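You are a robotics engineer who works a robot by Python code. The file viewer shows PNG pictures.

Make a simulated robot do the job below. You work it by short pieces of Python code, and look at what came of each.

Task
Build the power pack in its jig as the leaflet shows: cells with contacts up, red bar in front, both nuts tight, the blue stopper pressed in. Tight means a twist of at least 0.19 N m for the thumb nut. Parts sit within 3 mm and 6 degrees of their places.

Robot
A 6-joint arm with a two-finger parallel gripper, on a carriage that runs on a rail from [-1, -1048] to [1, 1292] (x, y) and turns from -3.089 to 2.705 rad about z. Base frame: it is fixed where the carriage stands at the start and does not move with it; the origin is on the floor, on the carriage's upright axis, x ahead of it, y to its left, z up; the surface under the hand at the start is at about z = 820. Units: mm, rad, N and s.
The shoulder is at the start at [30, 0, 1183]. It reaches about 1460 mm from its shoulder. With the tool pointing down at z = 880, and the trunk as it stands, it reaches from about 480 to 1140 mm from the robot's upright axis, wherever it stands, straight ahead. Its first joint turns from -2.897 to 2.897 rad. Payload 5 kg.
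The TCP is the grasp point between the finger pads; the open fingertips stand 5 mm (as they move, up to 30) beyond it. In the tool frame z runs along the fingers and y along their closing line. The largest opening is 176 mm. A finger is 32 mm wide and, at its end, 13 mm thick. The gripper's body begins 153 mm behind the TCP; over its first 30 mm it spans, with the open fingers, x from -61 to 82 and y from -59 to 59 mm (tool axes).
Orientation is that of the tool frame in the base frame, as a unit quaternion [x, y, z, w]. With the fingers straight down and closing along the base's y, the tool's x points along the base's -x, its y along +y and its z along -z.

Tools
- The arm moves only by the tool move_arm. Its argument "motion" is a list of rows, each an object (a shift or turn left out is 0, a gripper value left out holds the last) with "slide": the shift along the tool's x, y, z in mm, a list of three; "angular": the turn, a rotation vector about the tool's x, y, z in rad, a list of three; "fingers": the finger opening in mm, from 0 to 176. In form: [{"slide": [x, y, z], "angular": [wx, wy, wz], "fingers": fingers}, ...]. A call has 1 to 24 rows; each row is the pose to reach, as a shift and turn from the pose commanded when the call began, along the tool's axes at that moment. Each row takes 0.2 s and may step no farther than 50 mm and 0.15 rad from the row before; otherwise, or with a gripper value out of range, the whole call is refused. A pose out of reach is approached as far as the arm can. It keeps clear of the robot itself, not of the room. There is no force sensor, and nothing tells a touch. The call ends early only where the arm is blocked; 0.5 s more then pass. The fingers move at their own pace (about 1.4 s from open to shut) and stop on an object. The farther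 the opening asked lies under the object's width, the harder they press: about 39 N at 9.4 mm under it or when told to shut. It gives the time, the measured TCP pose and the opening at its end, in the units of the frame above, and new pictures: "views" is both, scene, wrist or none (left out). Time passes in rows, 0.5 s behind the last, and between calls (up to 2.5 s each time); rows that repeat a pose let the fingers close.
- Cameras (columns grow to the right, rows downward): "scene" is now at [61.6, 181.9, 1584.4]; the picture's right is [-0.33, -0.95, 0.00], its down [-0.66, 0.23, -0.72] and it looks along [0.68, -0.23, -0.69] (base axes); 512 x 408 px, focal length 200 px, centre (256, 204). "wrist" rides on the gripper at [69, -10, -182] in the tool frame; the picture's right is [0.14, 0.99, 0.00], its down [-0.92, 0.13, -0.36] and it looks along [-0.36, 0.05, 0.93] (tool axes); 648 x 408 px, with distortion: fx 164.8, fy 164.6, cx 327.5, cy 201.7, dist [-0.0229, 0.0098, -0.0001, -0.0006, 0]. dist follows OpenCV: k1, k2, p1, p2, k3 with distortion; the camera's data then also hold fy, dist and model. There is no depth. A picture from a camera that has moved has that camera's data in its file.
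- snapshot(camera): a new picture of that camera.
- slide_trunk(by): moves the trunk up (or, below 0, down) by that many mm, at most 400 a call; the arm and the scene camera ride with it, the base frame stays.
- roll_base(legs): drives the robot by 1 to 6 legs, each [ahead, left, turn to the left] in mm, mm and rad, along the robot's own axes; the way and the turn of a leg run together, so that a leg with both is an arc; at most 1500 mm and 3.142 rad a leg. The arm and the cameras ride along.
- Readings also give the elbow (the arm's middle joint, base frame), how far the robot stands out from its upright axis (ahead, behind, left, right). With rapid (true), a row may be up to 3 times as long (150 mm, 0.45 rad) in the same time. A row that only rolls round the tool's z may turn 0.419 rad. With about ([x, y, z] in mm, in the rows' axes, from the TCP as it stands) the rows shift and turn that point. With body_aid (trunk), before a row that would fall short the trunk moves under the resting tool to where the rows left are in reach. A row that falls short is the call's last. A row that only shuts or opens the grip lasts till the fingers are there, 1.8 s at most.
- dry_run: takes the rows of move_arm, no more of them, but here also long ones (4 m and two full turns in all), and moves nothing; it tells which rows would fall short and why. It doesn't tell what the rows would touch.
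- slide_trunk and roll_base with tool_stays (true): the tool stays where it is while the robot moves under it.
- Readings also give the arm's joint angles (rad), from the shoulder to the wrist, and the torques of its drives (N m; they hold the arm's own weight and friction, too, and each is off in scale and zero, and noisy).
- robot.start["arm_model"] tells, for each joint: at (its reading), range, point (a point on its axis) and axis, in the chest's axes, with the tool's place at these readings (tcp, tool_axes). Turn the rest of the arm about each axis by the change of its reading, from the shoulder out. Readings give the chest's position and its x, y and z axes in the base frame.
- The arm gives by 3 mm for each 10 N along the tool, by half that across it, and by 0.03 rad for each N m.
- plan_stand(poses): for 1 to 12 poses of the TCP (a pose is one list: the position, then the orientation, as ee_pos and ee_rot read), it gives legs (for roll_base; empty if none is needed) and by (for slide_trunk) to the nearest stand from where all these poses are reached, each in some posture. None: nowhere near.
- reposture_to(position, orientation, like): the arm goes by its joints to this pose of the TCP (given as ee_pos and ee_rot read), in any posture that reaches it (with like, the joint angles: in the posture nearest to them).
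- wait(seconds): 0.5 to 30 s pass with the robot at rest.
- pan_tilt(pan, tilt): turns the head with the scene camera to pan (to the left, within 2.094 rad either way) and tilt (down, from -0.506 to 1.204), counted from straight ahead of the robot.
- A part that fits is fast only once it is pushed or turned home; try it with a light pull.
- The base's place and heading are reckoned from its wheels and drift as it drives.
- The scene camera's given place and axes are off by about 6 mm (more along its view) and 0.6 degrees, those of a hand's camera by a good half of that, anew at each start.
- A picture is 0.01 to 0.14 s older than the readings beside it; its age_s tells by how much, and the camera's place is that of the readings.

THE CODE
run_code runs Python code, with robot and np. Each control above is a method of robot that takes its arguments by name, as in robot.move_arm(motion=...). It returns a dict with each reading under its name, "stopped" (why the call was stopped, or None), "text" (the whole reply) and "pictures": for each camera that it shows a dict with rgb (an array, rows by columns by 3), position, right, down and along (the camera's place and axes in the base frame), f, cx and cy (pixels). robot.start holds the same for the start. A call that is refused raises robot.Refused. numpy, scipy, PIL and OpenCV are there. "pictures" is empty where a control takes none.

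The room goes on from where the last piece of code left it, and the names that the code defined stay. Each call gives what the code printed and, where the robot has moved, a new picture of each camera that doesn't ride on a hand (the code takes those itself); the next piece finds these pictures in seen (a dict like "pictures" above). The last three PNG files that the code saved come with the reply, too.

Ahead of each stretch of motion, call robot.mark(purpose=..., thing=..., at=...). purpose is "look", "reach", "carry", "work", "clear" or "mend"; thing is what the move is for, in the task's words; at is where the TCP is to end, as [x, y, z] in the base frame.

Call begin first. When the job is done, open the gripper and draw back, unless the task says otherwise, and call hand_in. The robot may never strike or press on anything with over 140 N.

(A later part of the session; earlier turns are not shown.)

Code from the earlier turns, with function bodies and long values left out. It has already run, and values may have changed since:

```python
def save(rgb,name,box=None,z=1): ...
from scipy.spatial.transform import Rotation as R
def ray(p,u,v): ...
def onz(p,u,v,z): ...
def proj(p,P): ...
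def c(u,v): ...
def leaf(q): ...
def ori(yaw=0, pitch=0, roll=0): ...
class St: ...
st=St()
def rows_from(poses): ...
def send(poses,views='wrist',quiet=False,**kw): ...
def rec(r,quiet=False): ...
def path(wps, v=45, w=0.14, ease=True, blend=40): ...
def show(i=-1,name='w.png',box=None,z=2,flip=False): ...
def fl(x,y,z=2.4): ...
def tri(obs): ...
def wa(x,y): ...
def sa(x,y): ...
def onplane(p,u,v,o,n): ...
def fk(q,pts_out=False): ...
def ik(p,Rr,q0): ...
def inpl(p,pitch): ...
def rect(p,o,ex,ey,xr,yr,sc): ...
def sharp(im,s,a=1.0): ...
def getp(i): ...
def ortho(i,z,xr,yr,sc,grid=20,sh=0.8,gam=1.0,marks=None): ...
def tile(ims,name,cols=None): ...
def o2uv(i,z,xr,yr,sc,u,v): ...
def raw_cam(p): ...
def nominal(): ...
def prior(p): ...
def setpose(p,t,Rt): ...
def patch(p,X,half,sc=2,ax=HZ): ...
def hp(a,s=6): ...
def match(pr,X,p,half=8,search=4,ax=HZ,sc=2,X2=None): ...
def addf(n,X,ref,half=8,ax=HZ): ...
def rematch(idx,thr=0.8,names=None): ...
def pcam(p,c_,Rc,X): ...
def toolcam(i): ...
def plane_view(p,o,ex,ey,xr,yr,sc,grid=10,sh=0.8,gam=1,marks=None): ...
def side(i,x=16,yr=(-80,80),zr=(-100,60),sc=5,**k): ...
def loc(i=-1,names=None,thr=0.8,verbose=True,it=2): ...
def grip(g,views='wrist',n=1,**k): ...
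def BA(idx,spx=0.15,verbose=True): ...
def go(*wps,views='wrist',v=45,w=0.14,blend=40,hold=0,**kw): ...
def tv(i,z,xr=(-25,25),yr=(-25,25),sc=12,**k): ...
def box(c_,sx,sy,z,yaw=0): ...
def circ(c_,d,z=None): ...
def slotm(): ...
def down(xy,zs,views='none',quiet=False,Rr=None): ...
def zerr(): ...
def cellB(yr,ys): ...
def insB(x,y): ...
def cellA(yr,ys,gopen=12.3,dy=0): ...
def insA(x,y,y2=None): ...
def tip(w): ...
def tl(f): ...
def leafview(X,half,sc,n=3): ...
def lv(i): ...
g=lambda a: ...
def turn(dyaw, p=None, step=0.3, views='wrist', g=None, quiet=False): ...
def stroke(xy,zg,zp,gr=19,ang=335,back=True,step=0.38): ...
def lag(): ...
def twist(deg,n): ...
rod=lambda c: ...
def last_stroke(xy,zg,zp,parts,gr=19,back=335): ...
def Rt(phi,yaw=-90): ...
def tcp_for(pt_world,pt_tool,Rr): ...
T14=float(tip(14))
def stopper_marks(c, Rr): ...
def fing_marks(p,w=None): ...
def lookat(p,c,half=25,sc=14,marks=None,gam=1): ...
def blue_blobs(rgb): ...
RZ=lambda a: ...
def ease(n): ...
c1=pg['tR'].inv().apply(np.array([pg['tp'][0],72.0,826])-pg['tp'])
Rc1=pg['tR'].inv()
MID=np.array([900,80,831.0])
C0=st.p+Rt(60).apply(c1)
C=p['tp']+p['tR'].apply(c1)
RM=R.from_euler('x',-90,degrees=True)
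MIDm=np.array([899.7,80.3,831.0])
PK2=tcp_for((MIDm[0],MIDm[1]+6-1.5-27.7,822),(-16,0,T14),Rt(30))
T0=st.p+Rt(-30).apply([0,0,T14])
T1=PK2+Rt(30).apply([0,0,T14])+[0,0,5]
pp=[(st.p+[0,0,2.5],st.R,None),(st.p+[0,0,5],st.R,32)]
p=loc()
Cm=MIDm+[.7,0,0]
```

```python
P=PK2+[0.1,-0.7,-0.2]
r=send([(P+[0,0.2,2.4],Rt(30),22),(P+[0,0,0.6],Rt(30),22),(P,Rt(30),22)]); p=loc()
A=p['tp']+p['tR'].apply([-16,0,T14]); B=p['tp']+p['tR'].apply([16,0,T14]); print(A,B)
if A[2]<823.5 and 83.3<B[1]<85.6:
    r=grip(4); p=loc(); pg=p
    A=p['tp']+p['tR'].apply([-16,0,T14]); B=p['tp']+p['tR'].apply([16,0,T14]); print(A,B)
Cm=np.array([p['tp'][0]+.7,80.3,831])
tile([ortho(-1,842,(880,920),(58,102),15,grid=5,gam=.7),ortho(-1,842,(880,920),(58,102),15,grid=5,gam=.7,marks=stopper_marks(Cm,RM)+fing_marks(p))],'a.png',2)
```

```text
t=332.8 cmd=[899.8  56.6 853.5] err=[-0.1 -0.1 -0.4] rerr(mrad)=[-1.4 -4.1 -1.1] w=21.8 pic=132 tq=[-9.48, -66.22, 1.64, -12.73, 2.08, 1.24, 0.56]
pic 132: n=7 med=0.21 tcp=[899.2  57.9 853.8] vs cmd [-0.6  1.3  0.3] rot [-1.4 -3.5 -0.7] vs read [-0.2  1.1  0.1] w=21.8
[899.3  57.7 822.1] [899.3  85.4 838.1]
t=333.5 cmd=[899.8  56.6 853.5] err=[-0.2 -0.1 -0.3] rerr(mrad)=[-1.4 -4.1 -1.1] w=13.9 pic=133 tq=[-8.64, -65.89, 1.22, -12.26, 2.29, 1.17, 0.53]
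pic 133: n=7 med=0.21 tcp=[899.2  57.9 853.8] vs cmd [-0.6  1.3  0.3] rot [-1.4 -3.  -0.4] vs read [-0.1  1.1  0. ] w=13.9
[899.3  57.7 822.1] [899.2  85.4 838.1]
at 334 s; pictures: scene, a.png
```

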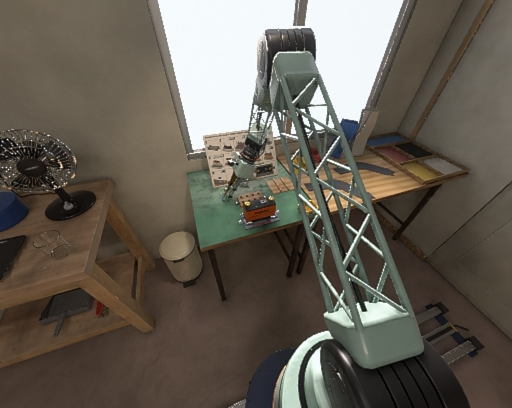

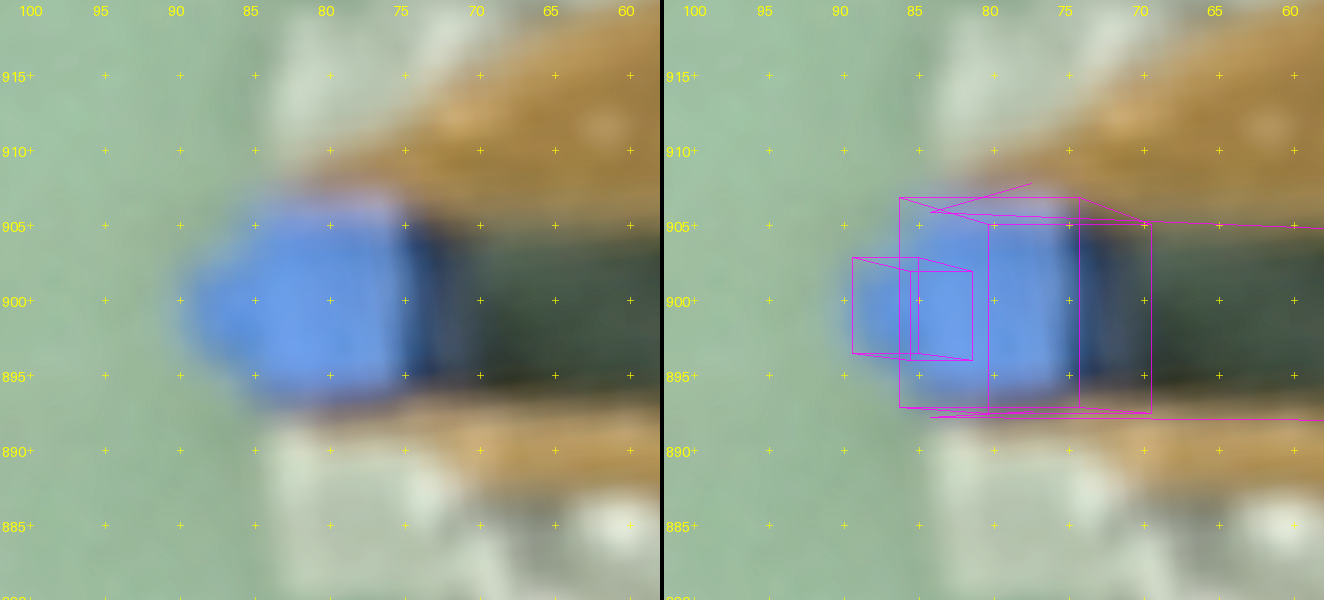

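```python
Cm=np.array([pg['tp'][0]+.7,80.3,831]); c2=pg['tR'].inv().apply(Cm-pg['tp']); Rc2=pg['tR'].inv()*RM; print(c2)
PORT=np.array([718.4,-84.2,926.0])
RI=Rt(-60)
def at(C,Rr): return (tcp_for(C,c2,Rr),Rr,None)
robot.mark(purpose='carry',thing='blue stopper',at=[float(x) for x in tcp_for(PORT+[0,0,6],c2,RI)])
pp=[(st.p+[0,0,4],st.R,None)]
keep=(st.p.copy(),st.R); st.p=st.p+[0,0,4]
pp+=path([at((893,76,880),Rt(24)),at((815,12,985),Rt(-22)),at((722,-80,985),Rt(-58)),at((718.4,-84.2,962),RI)],v=27,w=0.11,blend=25)
st.p=keep[0]
pp+=[at((718.4,-84.2,z),RI) for z in (954,947,943)]
print(len(pp))
r=send(pp); p=loc(); print(r['joint angles'])
C=p['tp']+p['tR'].apply(c2); print('centre',C,'plug axis',(p['tR']*Rc2).apply([0,0,1])*1000)
def port_marks(P=PORT):
    return [box(P[:2],7,14,P[2],0),box(P[:2],21.5,29.5,P[2],0)]
tile([lookat(p,PORT+[0,0,8],28,13,gam=.7),lookat(p,PORT+[0,0,8],28,13,gam=.7,marks=stopper_marks(C,p['tR']*Rc2)+port_marks())],'a.png',2)
show(-1,'b.png',z=2,flip=True)
```

```text
[ 8.1  0.6 31. ]
22
t=338.3 cmd=[717.8 -61.4 965.5] err=[-0.6 -0.1  0.1] rerr(mrad)=[-1.6 -1.   3.9] w=13.9 pic=134 tq=[-8.68, -57.17, 1.8, -7.7, 0.28, 2.73, 0.61]
pic 134: n=16 med=0.28 tcp=[717.2 -60.3 965.1] vs cmd [-0.6  1.1 -0.4] rot [-2.4 -2.   1.3] vs read [-0.9  0.1  0.1] w=13.9
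[-0.319, 0.881, 0.0, 1.934, -1.103, 1.176, 2.805]
centre [717.9 -83.1 942.7] plug axis [    1.6    -1.  -1000. ]
at 338 s; pictures: scene, a.png, b.png
```

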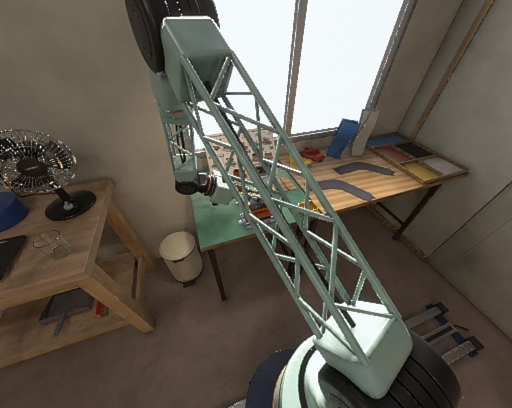

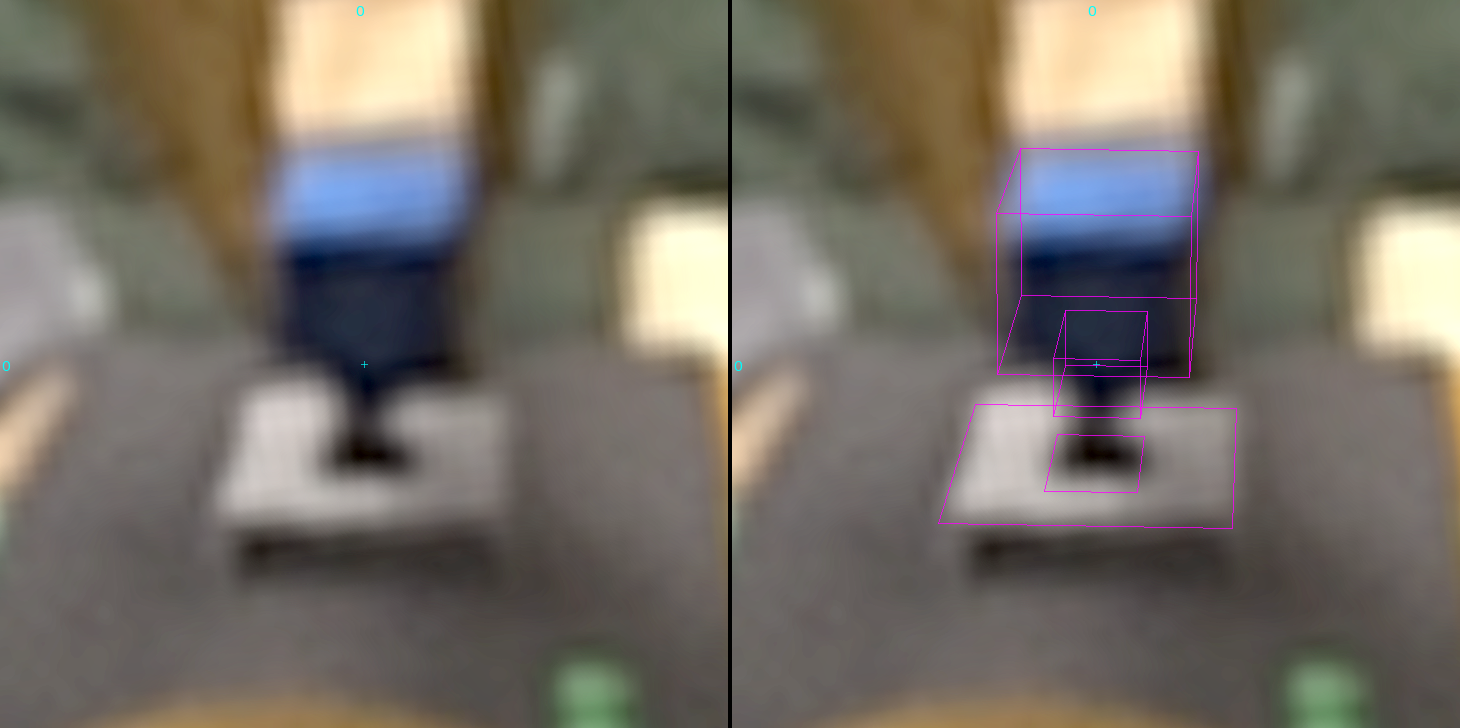

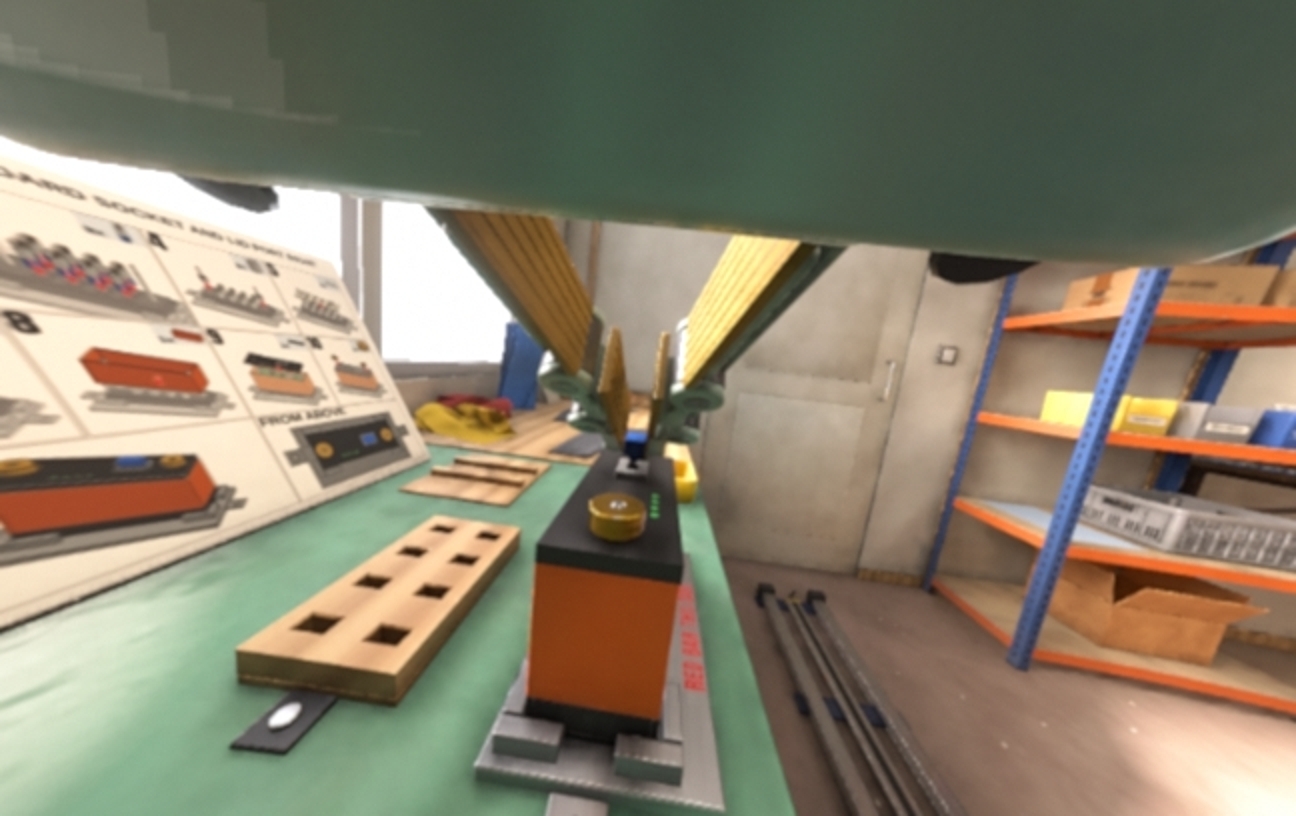

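```python
XY=(718.6,-85.1)
r=send([at((*XY,z),RI) for z in (940,937.5,935.5,934)]); p=loc()
C=p['tp']+p['tR'].apply(c2); print('centre',C,'plug axis',(p['tR']*Rc2).apply([0,0,1])*1000)
tile([lookat(p,PORT+[0,0,8],28,13,gam=.7),lookat(p,PORT+[0,0,8],28,13,gam=.7,marks=stopper_marks(C,p['tR']*Rc2)+port_marks()),tv(134,31,xr=(-15,35),gam=.7),tv(-1,31,xr=(-15,35),gam=.7)],'a.png',2)
```

```text
t=339.4 cmd=[718.  -62.3 956.5] err=[-0.4  0.4  0.3] rerr(mrad)=[-1.6 -1.   3.9] w=13.9 pic=135 tq=[-8.54, -57.07, 2.39, -6.6, 0.23, 2.74, 0.49]
pic 135: n=16 med=0.30 tcp=[717.9 -61.3 957.2] vs cmd [-0.1  1.   0.7] rot [-1.9 -1.5  1.8] vs read [-0.2  0.6  0.3] w=13.9
centre [718.6 -84.1 934.7] plug axis [    1.1    -0.5 -1000. ]
at 339 s; pictures: scene, a.png
```

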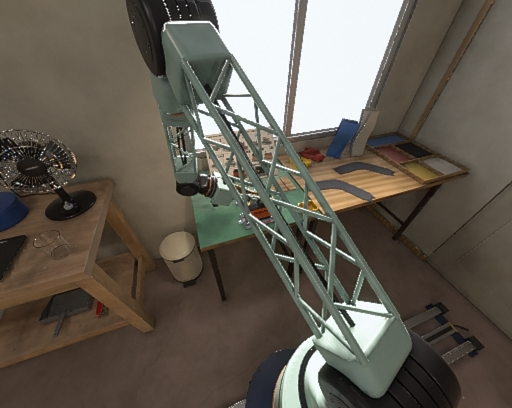

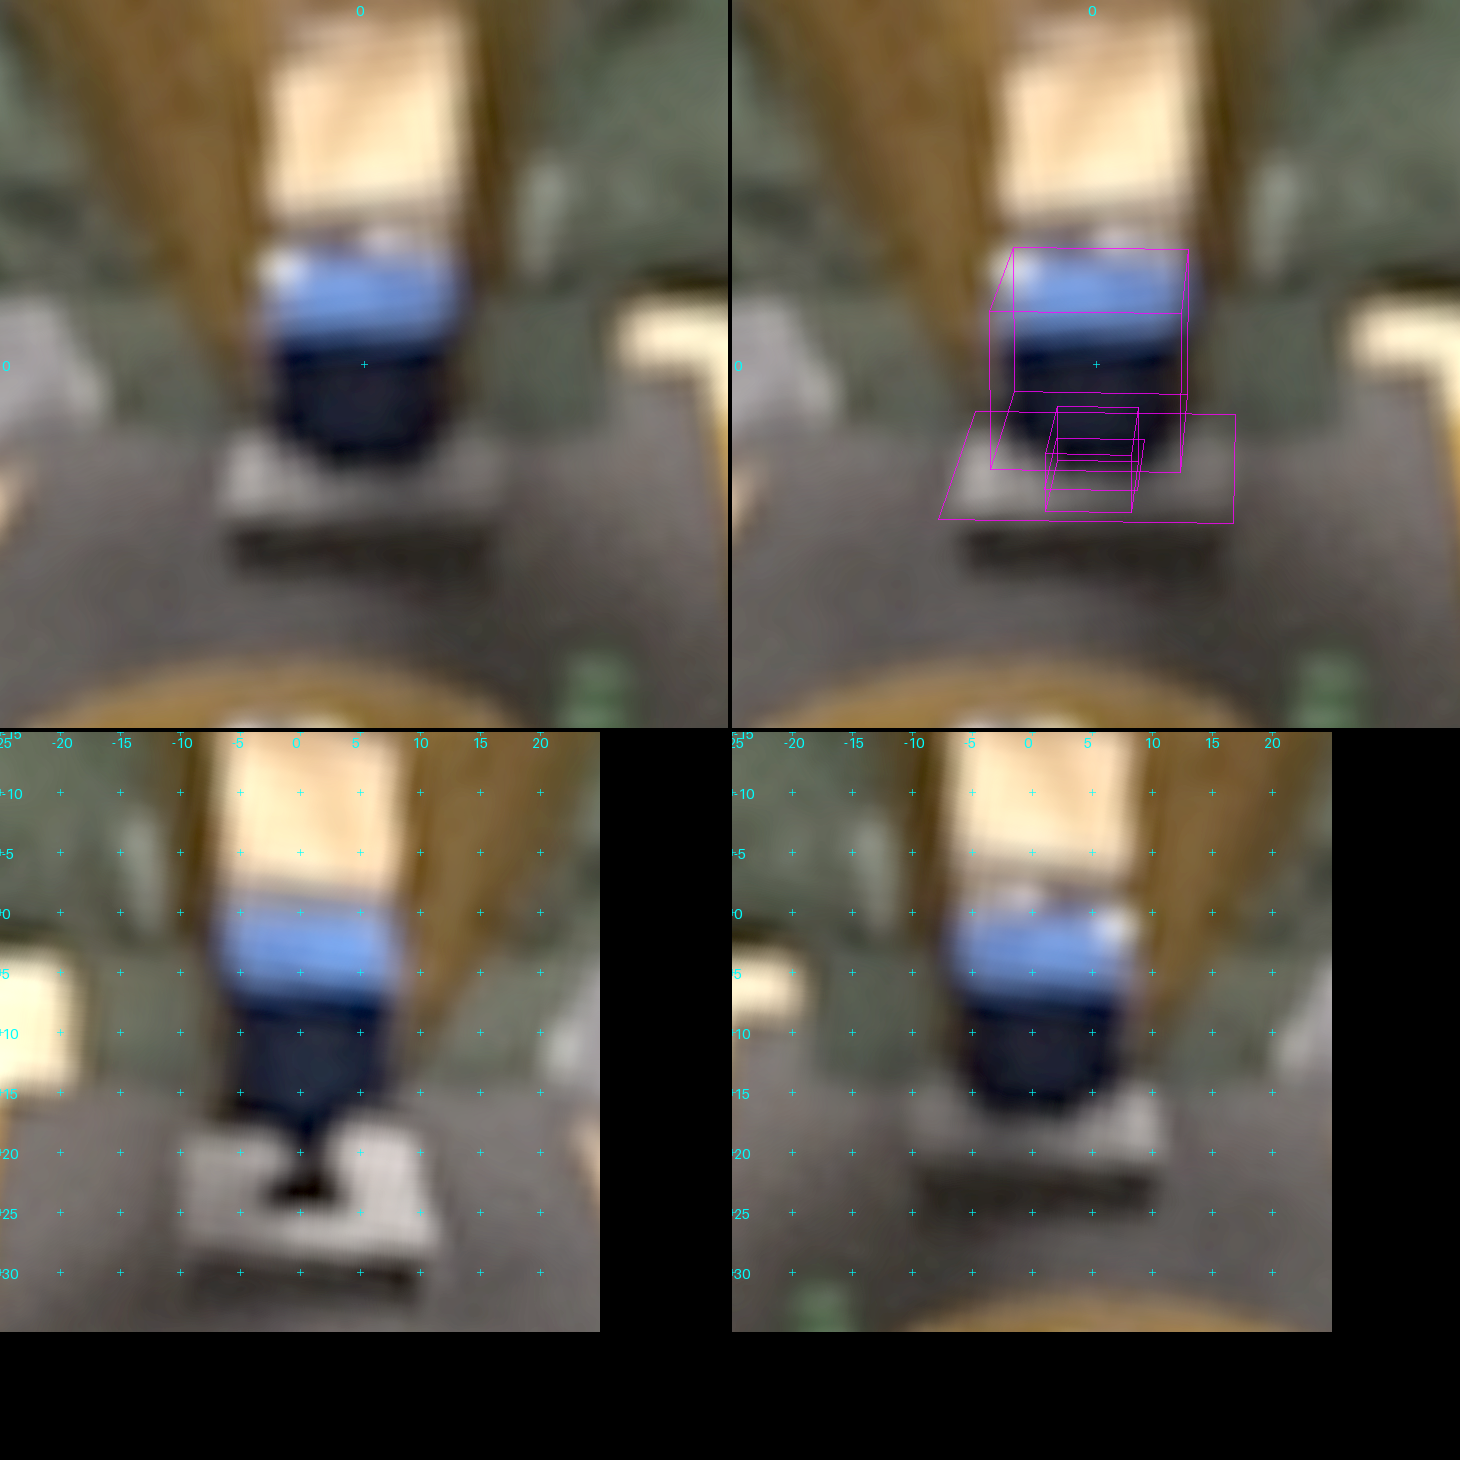

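```python
robot.mark(purpose='work',thing='blue stopper',at=[float(x) for x in tcp_for(PORT+[0,0,6],c2,RI)])
r=send([at((*XY,z),RI) for z in (932.5,931.2,930.2)]); p=loc()
C=p['tp']+p['tR'].apply(c2); print('centre',C,'plug axis',(p['tR']*Rc2).apply([0,0,1])*1000,'B',p['tp']+p['tR'].apply([16,0,T14]))
tile([lookat(p,PORT+[0,0,8],28,13,gam=.7),lookat(p,PORT+[0,0,8],28,13,gam=.7,marks=stopper_marks(C,p['tR']*Rc2)+port_marks()),tv(135,31,xr=(-15,35),gam=.7),tv(-1,31,xr=(-15,35),gam=.7)],'a.png',2)
```

```text
t=340.0 cmd=[718.  -62.3 952.7] err=[0.4 0.1 2.3] rerr(mrad)=[-2.8 -3.7  2.1] w=13.9 pic=136 tq=[-7.05, -51.42, 1.59, -6.06, 1.05, 0.73, 0.57]
pic 136: n=16 med=0.33 tcp=[717.6 -60.8 955.5] vs cmd [-0.4  1.5  2.9] rot [-3.4 -4.2  1.2] vs read [-0.4  0.4  0. ] w=13.9
centre [718.4 -83.6 933.2] plug axis [    3.8    -1.9 -1000. ] B [717.7 -76.6 928. ]
at 340 s; pictures: scene, a.png
```

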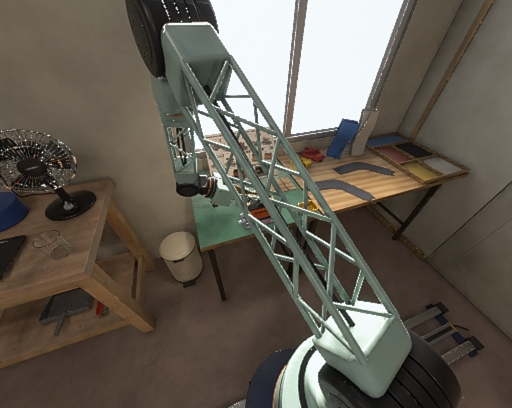

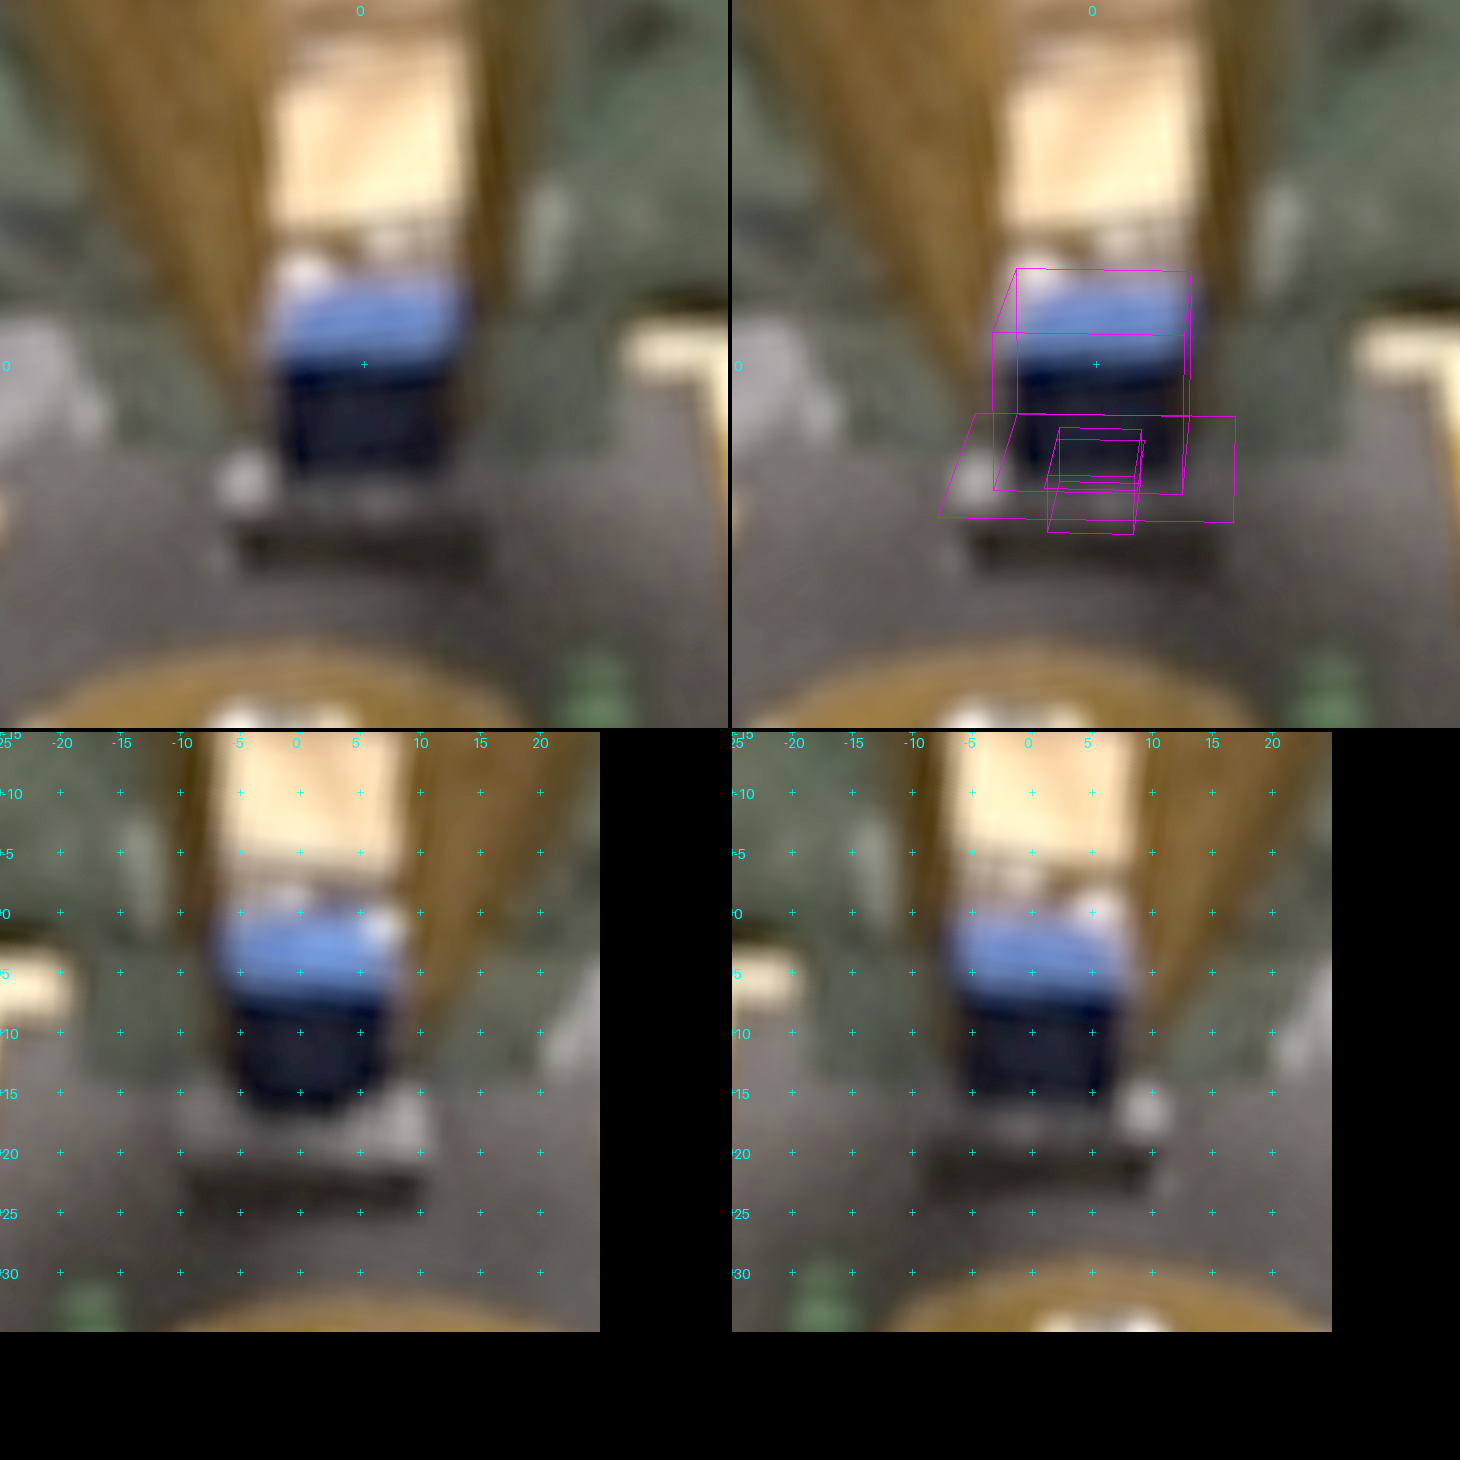

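```python
r=send([at((718.6,y,z),RI) for y,z in ((-85.6,928.8),(-86.1,927.4))]); p=loc()
C=p['tp']+p['tR'].apply(c2); print('centre',C,'plug axis',(p['tR']*Rc2).apply([0,0,1])*1000,'B',p['tp']+p['tR'].apply([16,0,T14]))
tile([lookat(st.pics[136],PORT+[0,0,8],28,13,gam=.6),lookat(p,PORT+[0,0,8],28,13,gam=.6),tv(136,31,xr=(-15,35),gam=.6),tv(-1,31,xr=(-15,35),gam=.6)],'a.png',2)
```

```text
t=340.6 cmd=[718.  -63.3 949.9] err=[0.3 1.2 4.9] rerr(mrad)=[-7.9 -7.3  4.2] w=13.9 pic=137 tq=[-6.23, -47.48, 2.14, -4.4, 2.26, -1.2, 0.43]
pic 137: n=17 med=0.27 tcp=[717.3 -60.8 955.2] vs cmd [-0.7  2.5  5.4] rot [-8.3 -8.4  2.1] vs read [-0.5  0.5  0.5] w=13.9
centre [718.2 -83.7 933. ] plug axis [   8.    -6.9 -999.9] B [717.6 -76.7 927.8]
at 341 s; pictures: scene, a.png
```

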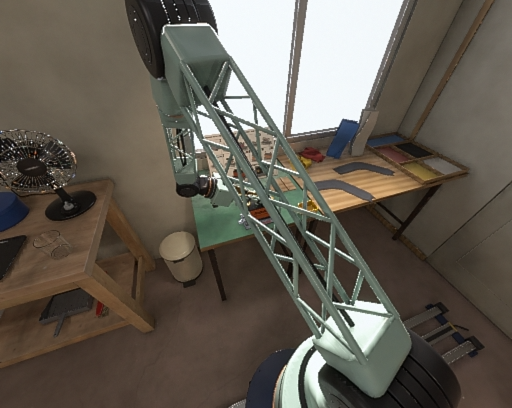

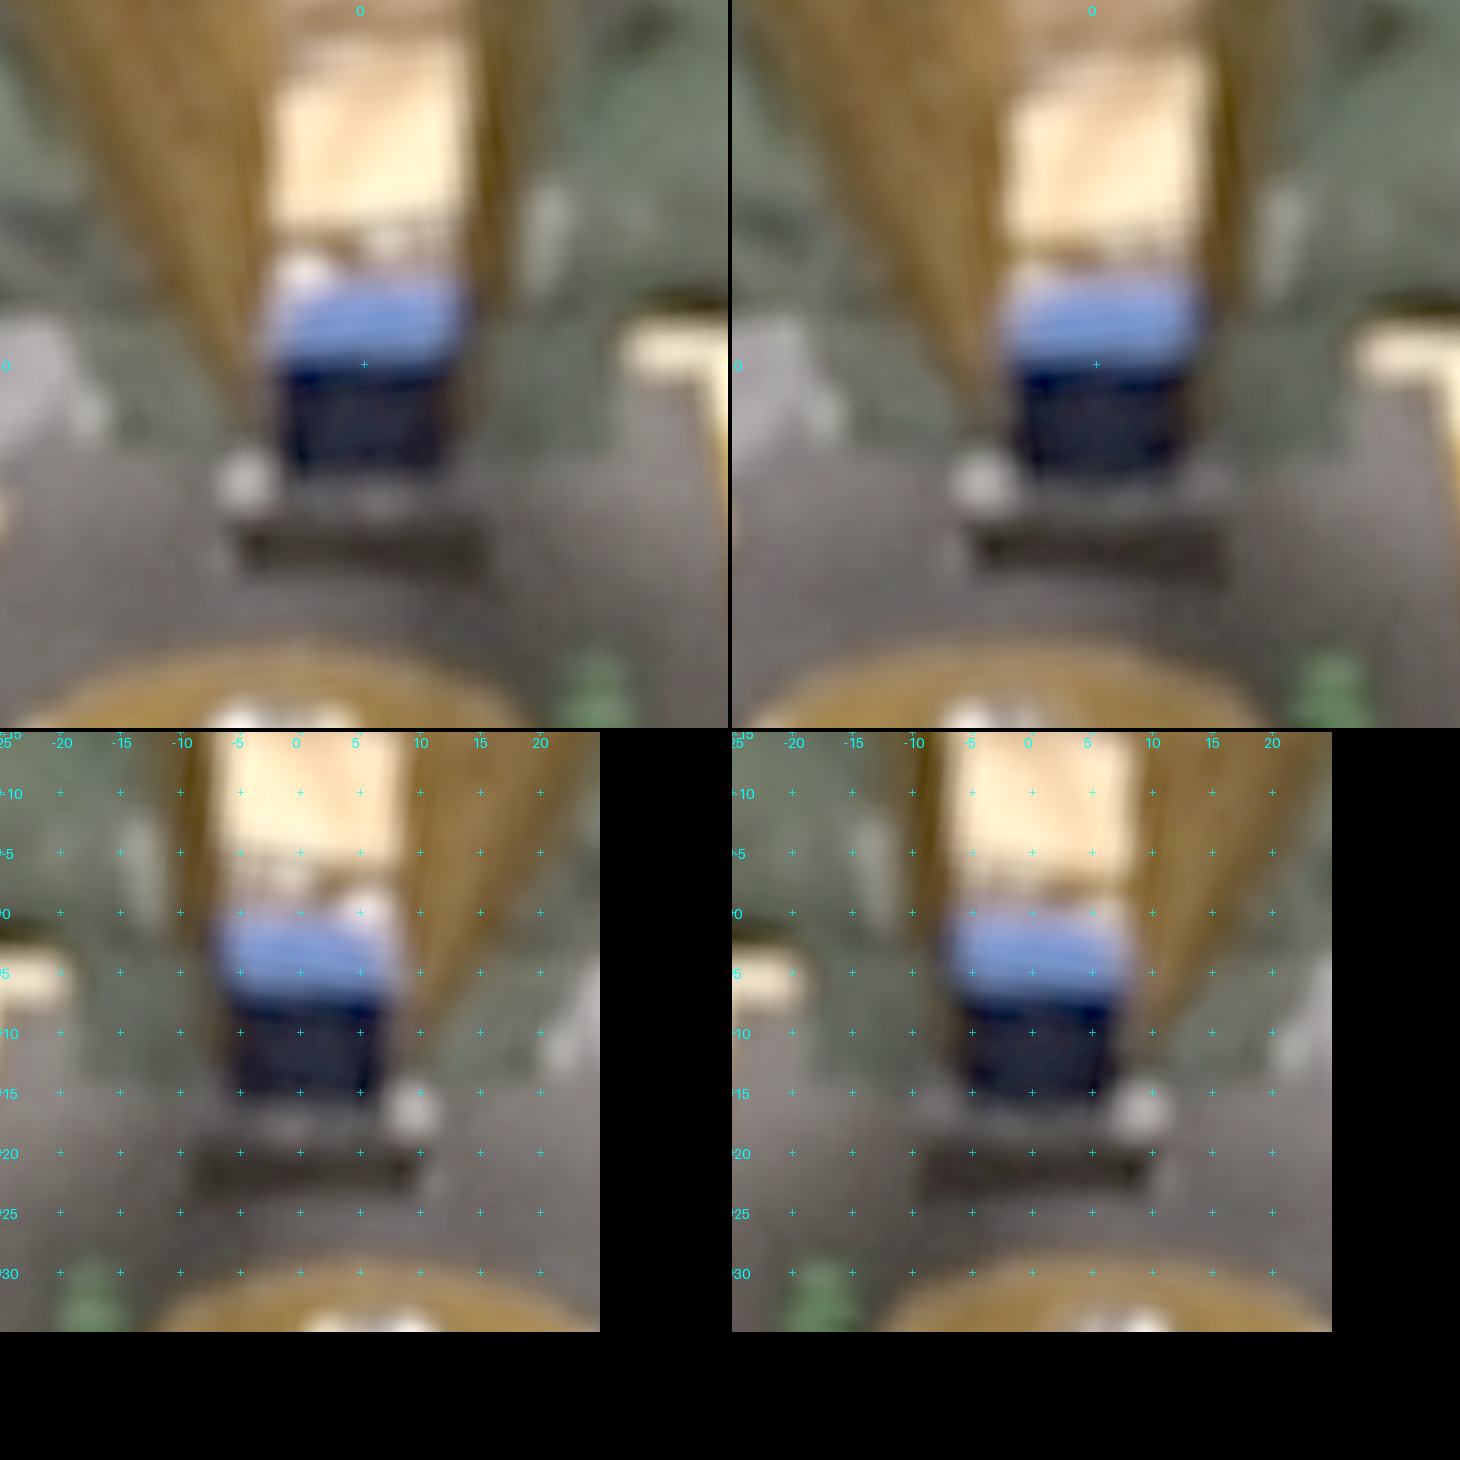

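```python
r=send([at((718.7,y,z),RI) for y,z in ((-86.3,925.4),(-86.5,923.6))]); p=loc()
C=p['tp']+p['tR'].apply(c2); print('centre',C,'plug axis',(p['tR']*Rc2).apply([0,0,1])*1000,'B',p['tp']+p['tR'].apply([16,0,T14]))
tile([lookat(st.pics[137],PORT+[0,0,8],28,13,gam=.6),lookat(p,PORT+[0,0,8],28,13,gam=.6),tv(137,31,xr=(-15,35),gam=.6),tv(-1,31,xr=(-15,35),gam=.6)],'a.png',2)
```

```text
t=341.1 cmd=[718.1 -63.7 946.1] err=[0.3 1.7 8.5] rerr(mrad)=[-16.2  -4.4   0.9] w=13.9 pic=138 tq=[-8.25, -40.07, 1.82, -3.77, 2.7, -5.05, 0.54]
pic 138: n=16 med=0.32 tcp=[717.6 -60.5 955.1] vs cmd [-0.5  3.2  9.1] rot [-14.8  -5.   -1. ] vs read [-0.1  0.5  0.4] w=13.9
centre [718.3 -83.6 933. ] plug axis [   4.6  -13.3 -999.9] B [717.7 -76.6 927.8]
at 341 s; pictures: scene, a.png
```

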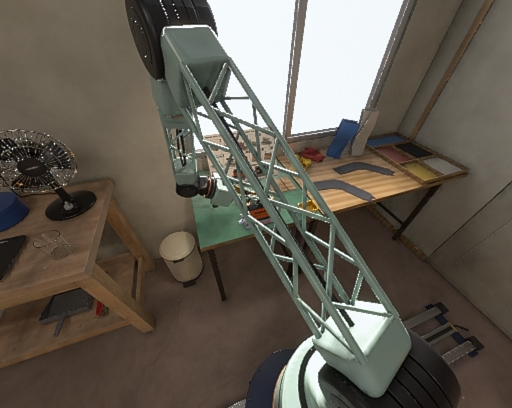

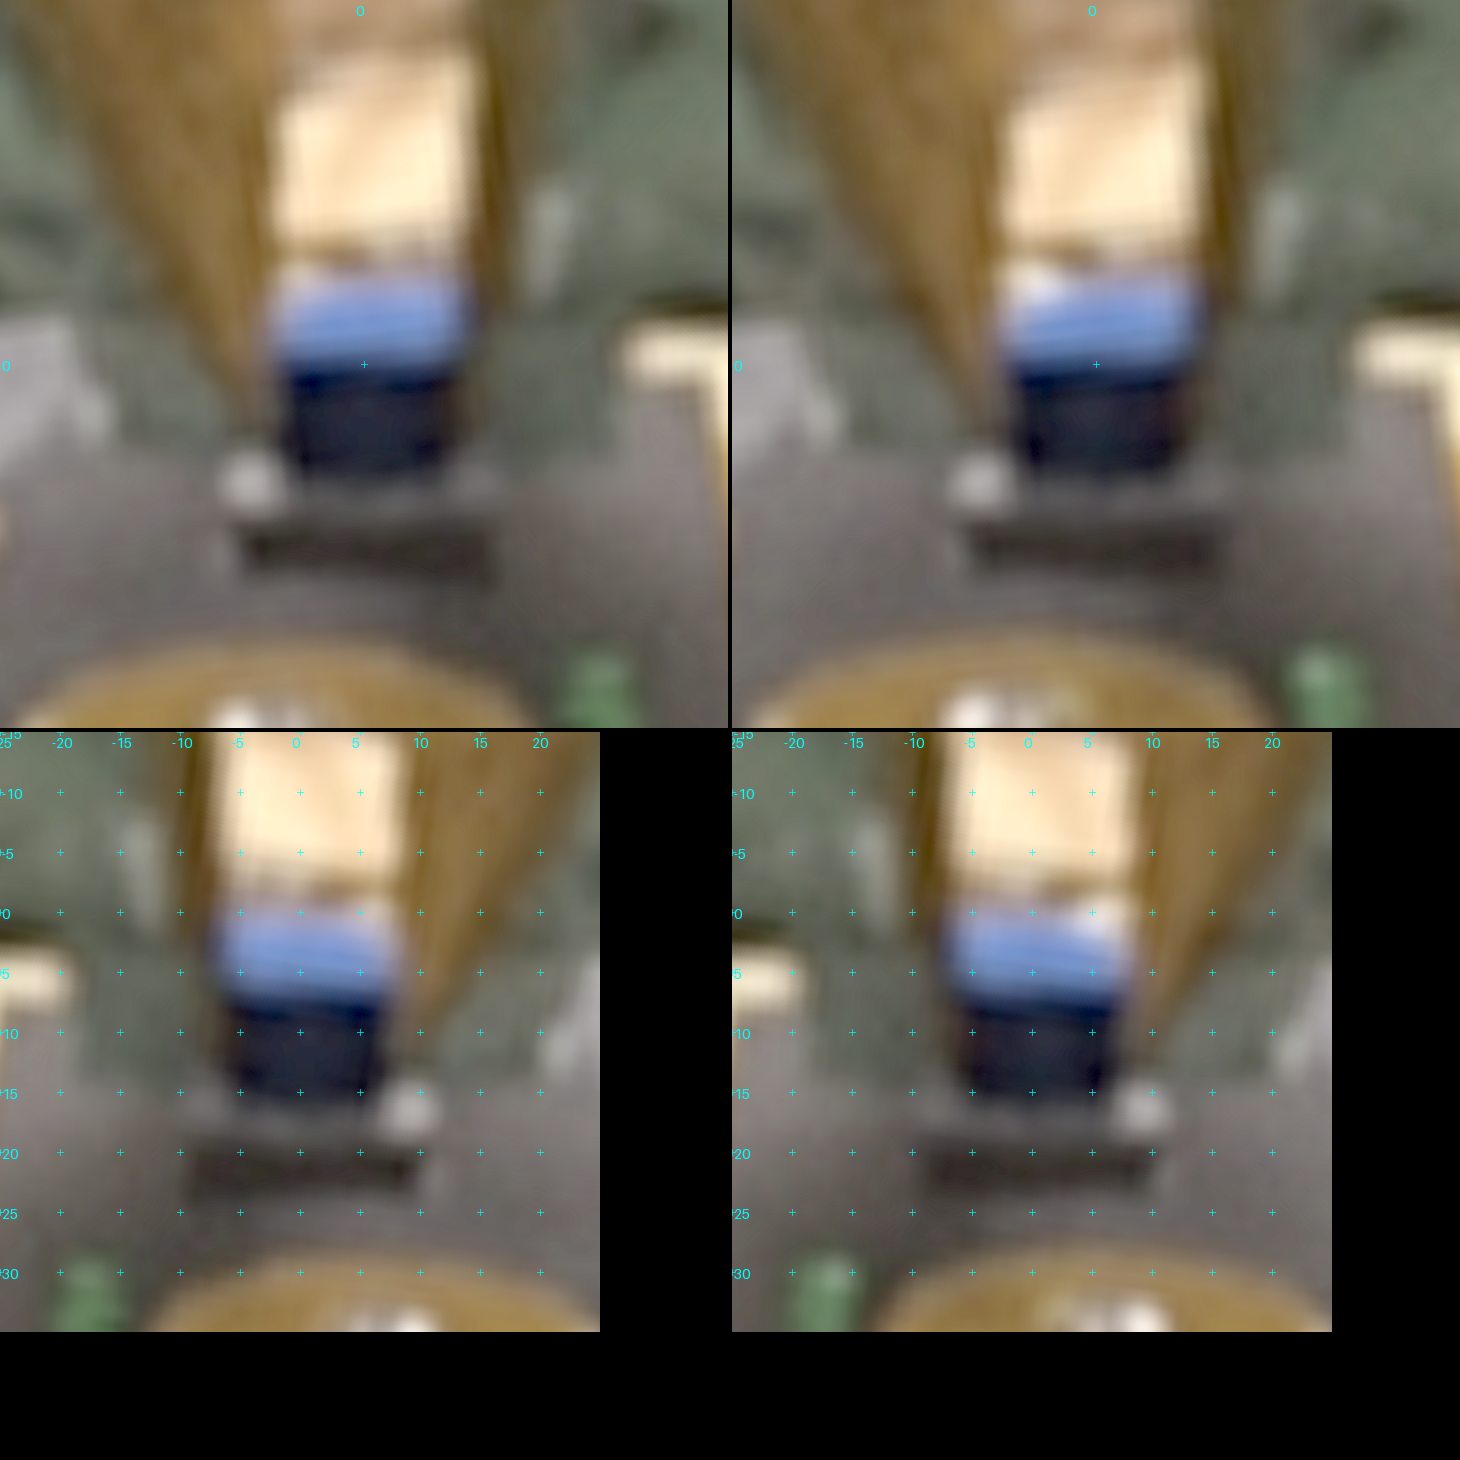

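```python
r=send([at((718.6,y,z),RI) for y,z in ((-85.6,928),(-84.8,932),(-84.5,933.8),(-84.4,934.6))]); p=loc()
C=p['tp']+p['tR'].apply(c2); print('centre',C,'plug axis',(p['tR']*Rc2).apply([0,0,1])*1000,'B',p['tp']+p['tR'].apply([16,0,T14]))
tile([lookat(st.pics[135],PORT+[0,0,8],28,13,gam=.6),lookat(st.pics[136],PORT+[0,0,8],28,13,gam=.6),lookat(p,PORT+[0,0,8],28,13,gam=.6),tv(-1,31,xr=(-15,35),gam=.6)],'a.png',2)
```

```text
t=342.4 cmd=[718.  -61.6 957.1] err=[-0.8 -1.4  0.6] rerr(mrad)=[ 1.5 -1.7  2.6] w=13.9 pic=139 tq=[-9.02, -55.91, 1.66, -6.42, 0.39, 2.68, 0.47]
pic 139: n=15 med=0.31 tcp=[716.9 -61.8 958.1] vs cmd [-1.1 -0.2  1.1] rot [ 1.5 -2.8  1.8] vs read [-0.4  0.2 -0. ] w=13.9
centre [717.6 -84.5 935.6] plug axis [    2.4     2.9 -1000. ] B [717.  -77.4 930.6]
at 342 s; pictures: scene, a.png
```

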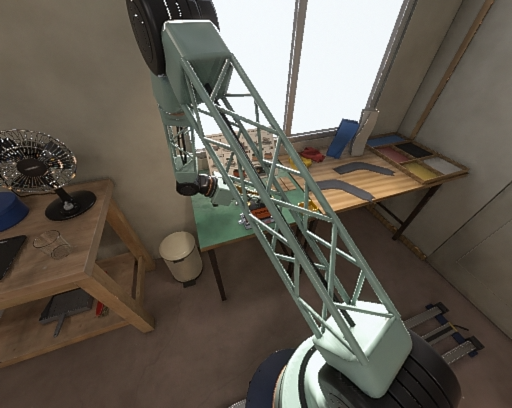

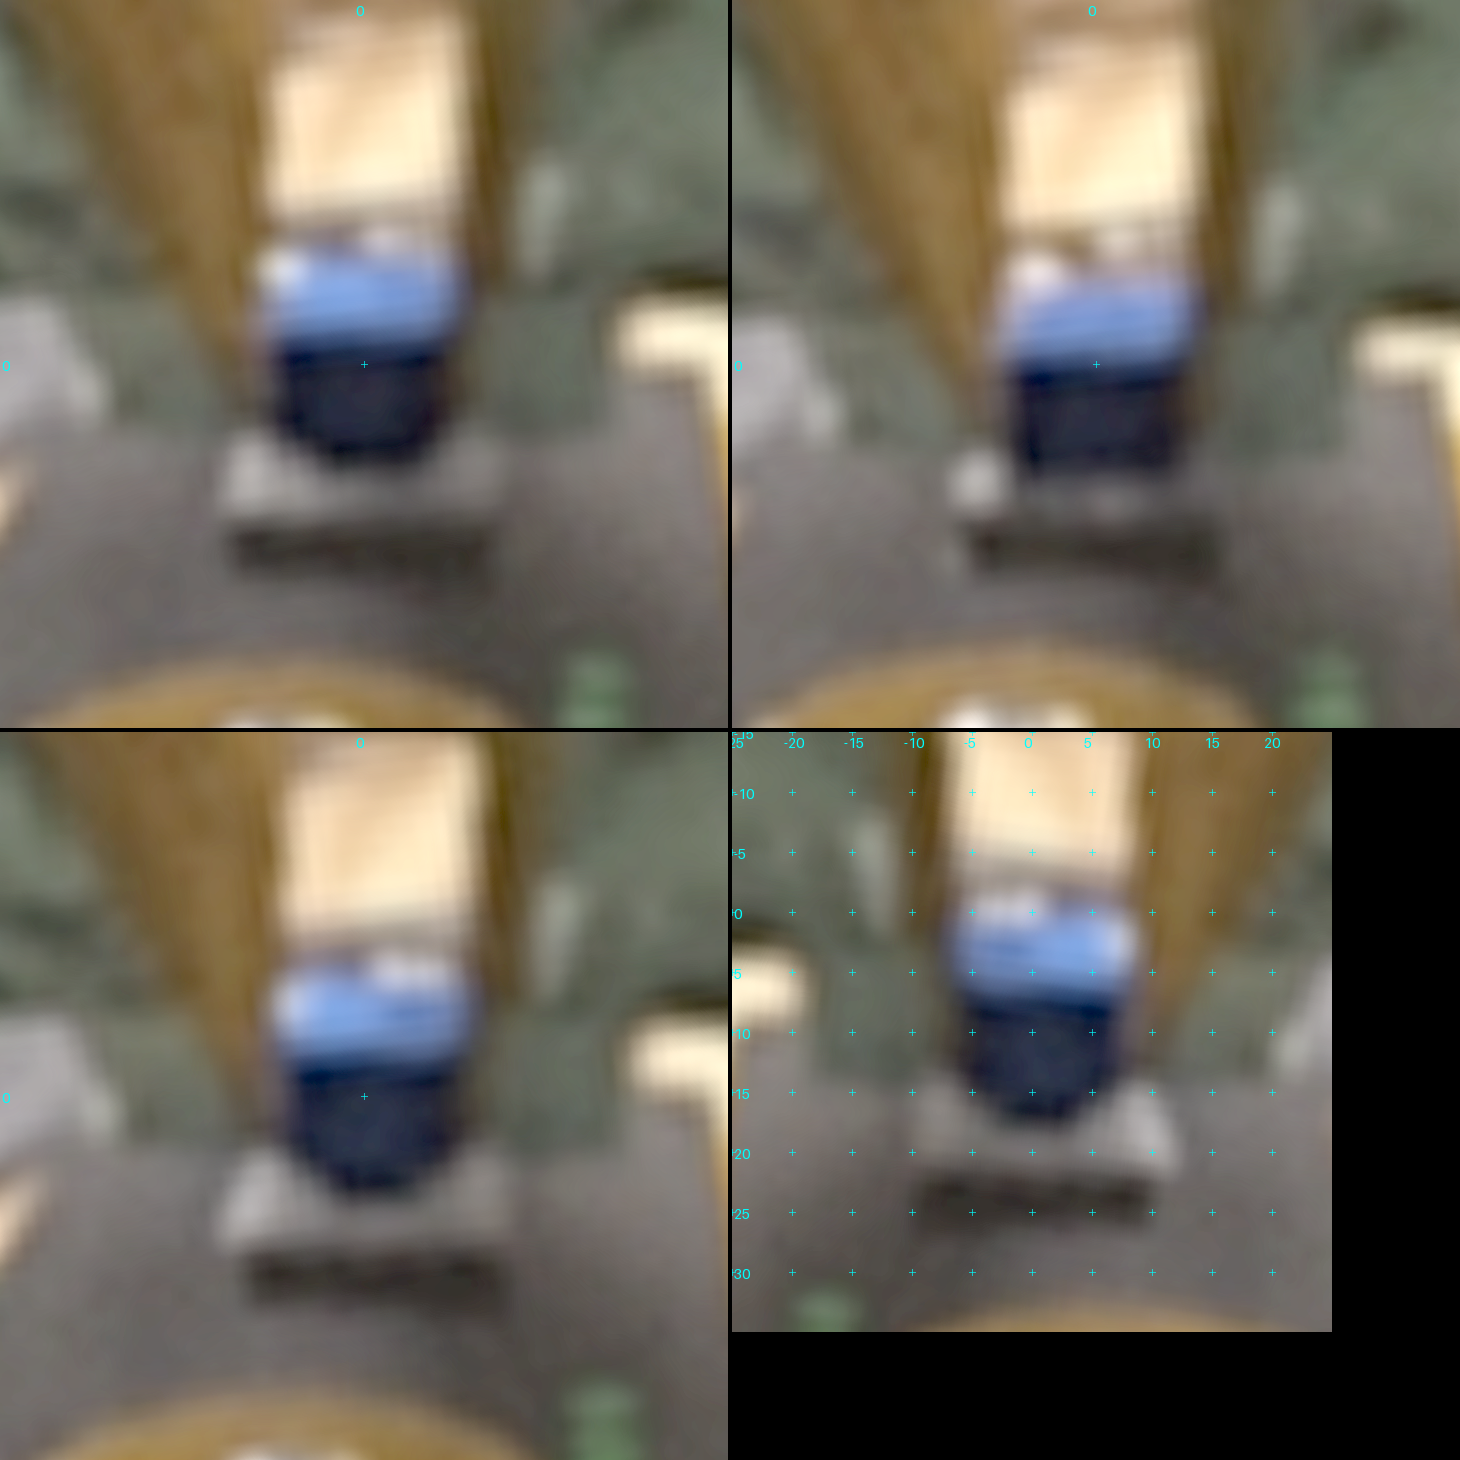

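```python
robot.mark(purpose='mend',thing='blue stopper',at=[float(x) for x in tcp_for((718.5,-84.5,933),c2,RI)])
r=send([at((718.7,y,z),RI) for y,z in ((-84.4,939),(-84.4,944),(-84.6,945),(-84.8,941.5),(-84.9,937.5),(-84.9,934.5),(-84.9,932.3))]); p=loc()
C=p['tp']+p['tR'].apply(c2); print('centre',C)
if C[2]<933.7:
    P1=st.p+np.array([0,-11.0,3.0])
    r=send([(st.p,RI,22),(st.p+[0,-2,2.0],RI,22),(st.p+[0,-8,3.0],RI,22),(P1,RI,22)]); p=loc()
    print('B',p['tp']+p['tR'].apply([16,0.6,T14]))
SEAT=np.array([718.4,-83.9,933.0]); RS=R.from_euler('x',180,degrees=True)
tile([lookat(p,PORT+[0,0,8],28,13,gam=.6),lookat(p,PORT+[0,0,8],28,13,gam=.6,marks=stopper_marks(SEAT,RS)+port_marks(np.array([718.4,-84,926.9]))+fing_marks(p))],'a.png',2)
```

```text
t=344.0 cmd=[718.1 -62.1 954.8] err=[-0.3  0.4  0.3] rerr(mrad)=[-2.8 -3.7  2.1] w=13.9 pic=140 tq=[-10.85, -56.06, 1.9, -5.55, 1.61, 2.05, 0.27]
pic 140: n=15 med=0.29 tcp=[717.1 -61.5 955.4] vs cmd [-0.9  0.6  0.7] rot [-3.8 -3.8  1.1] vs read [-0.8 -0.6  0.4] w=13.9
centre [717.9 -84.3 933.1]
t=345.7 cmd=[718.1 -73.1 957.8] err=[-0.1  0.   0.2] rerr(mrad)=[ 1.5  2.8 -6.5] w=22.0 pic=141 tq=[-9.67, -56.34, 1.76, -7.65, 0.28, 2.78, 0.6]
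pic 141: n=15 med=0.28 tcp=[717.8 -72.3 957.6] vs cmd [-0.3  0.8 -0.1] rot [ 0.4  1.5 -6. ] vs read [0.4 0.3 0.1] w=22.0
B [718.2 -88.  930.1]
at 346 s; pictures: scene, a.png
```

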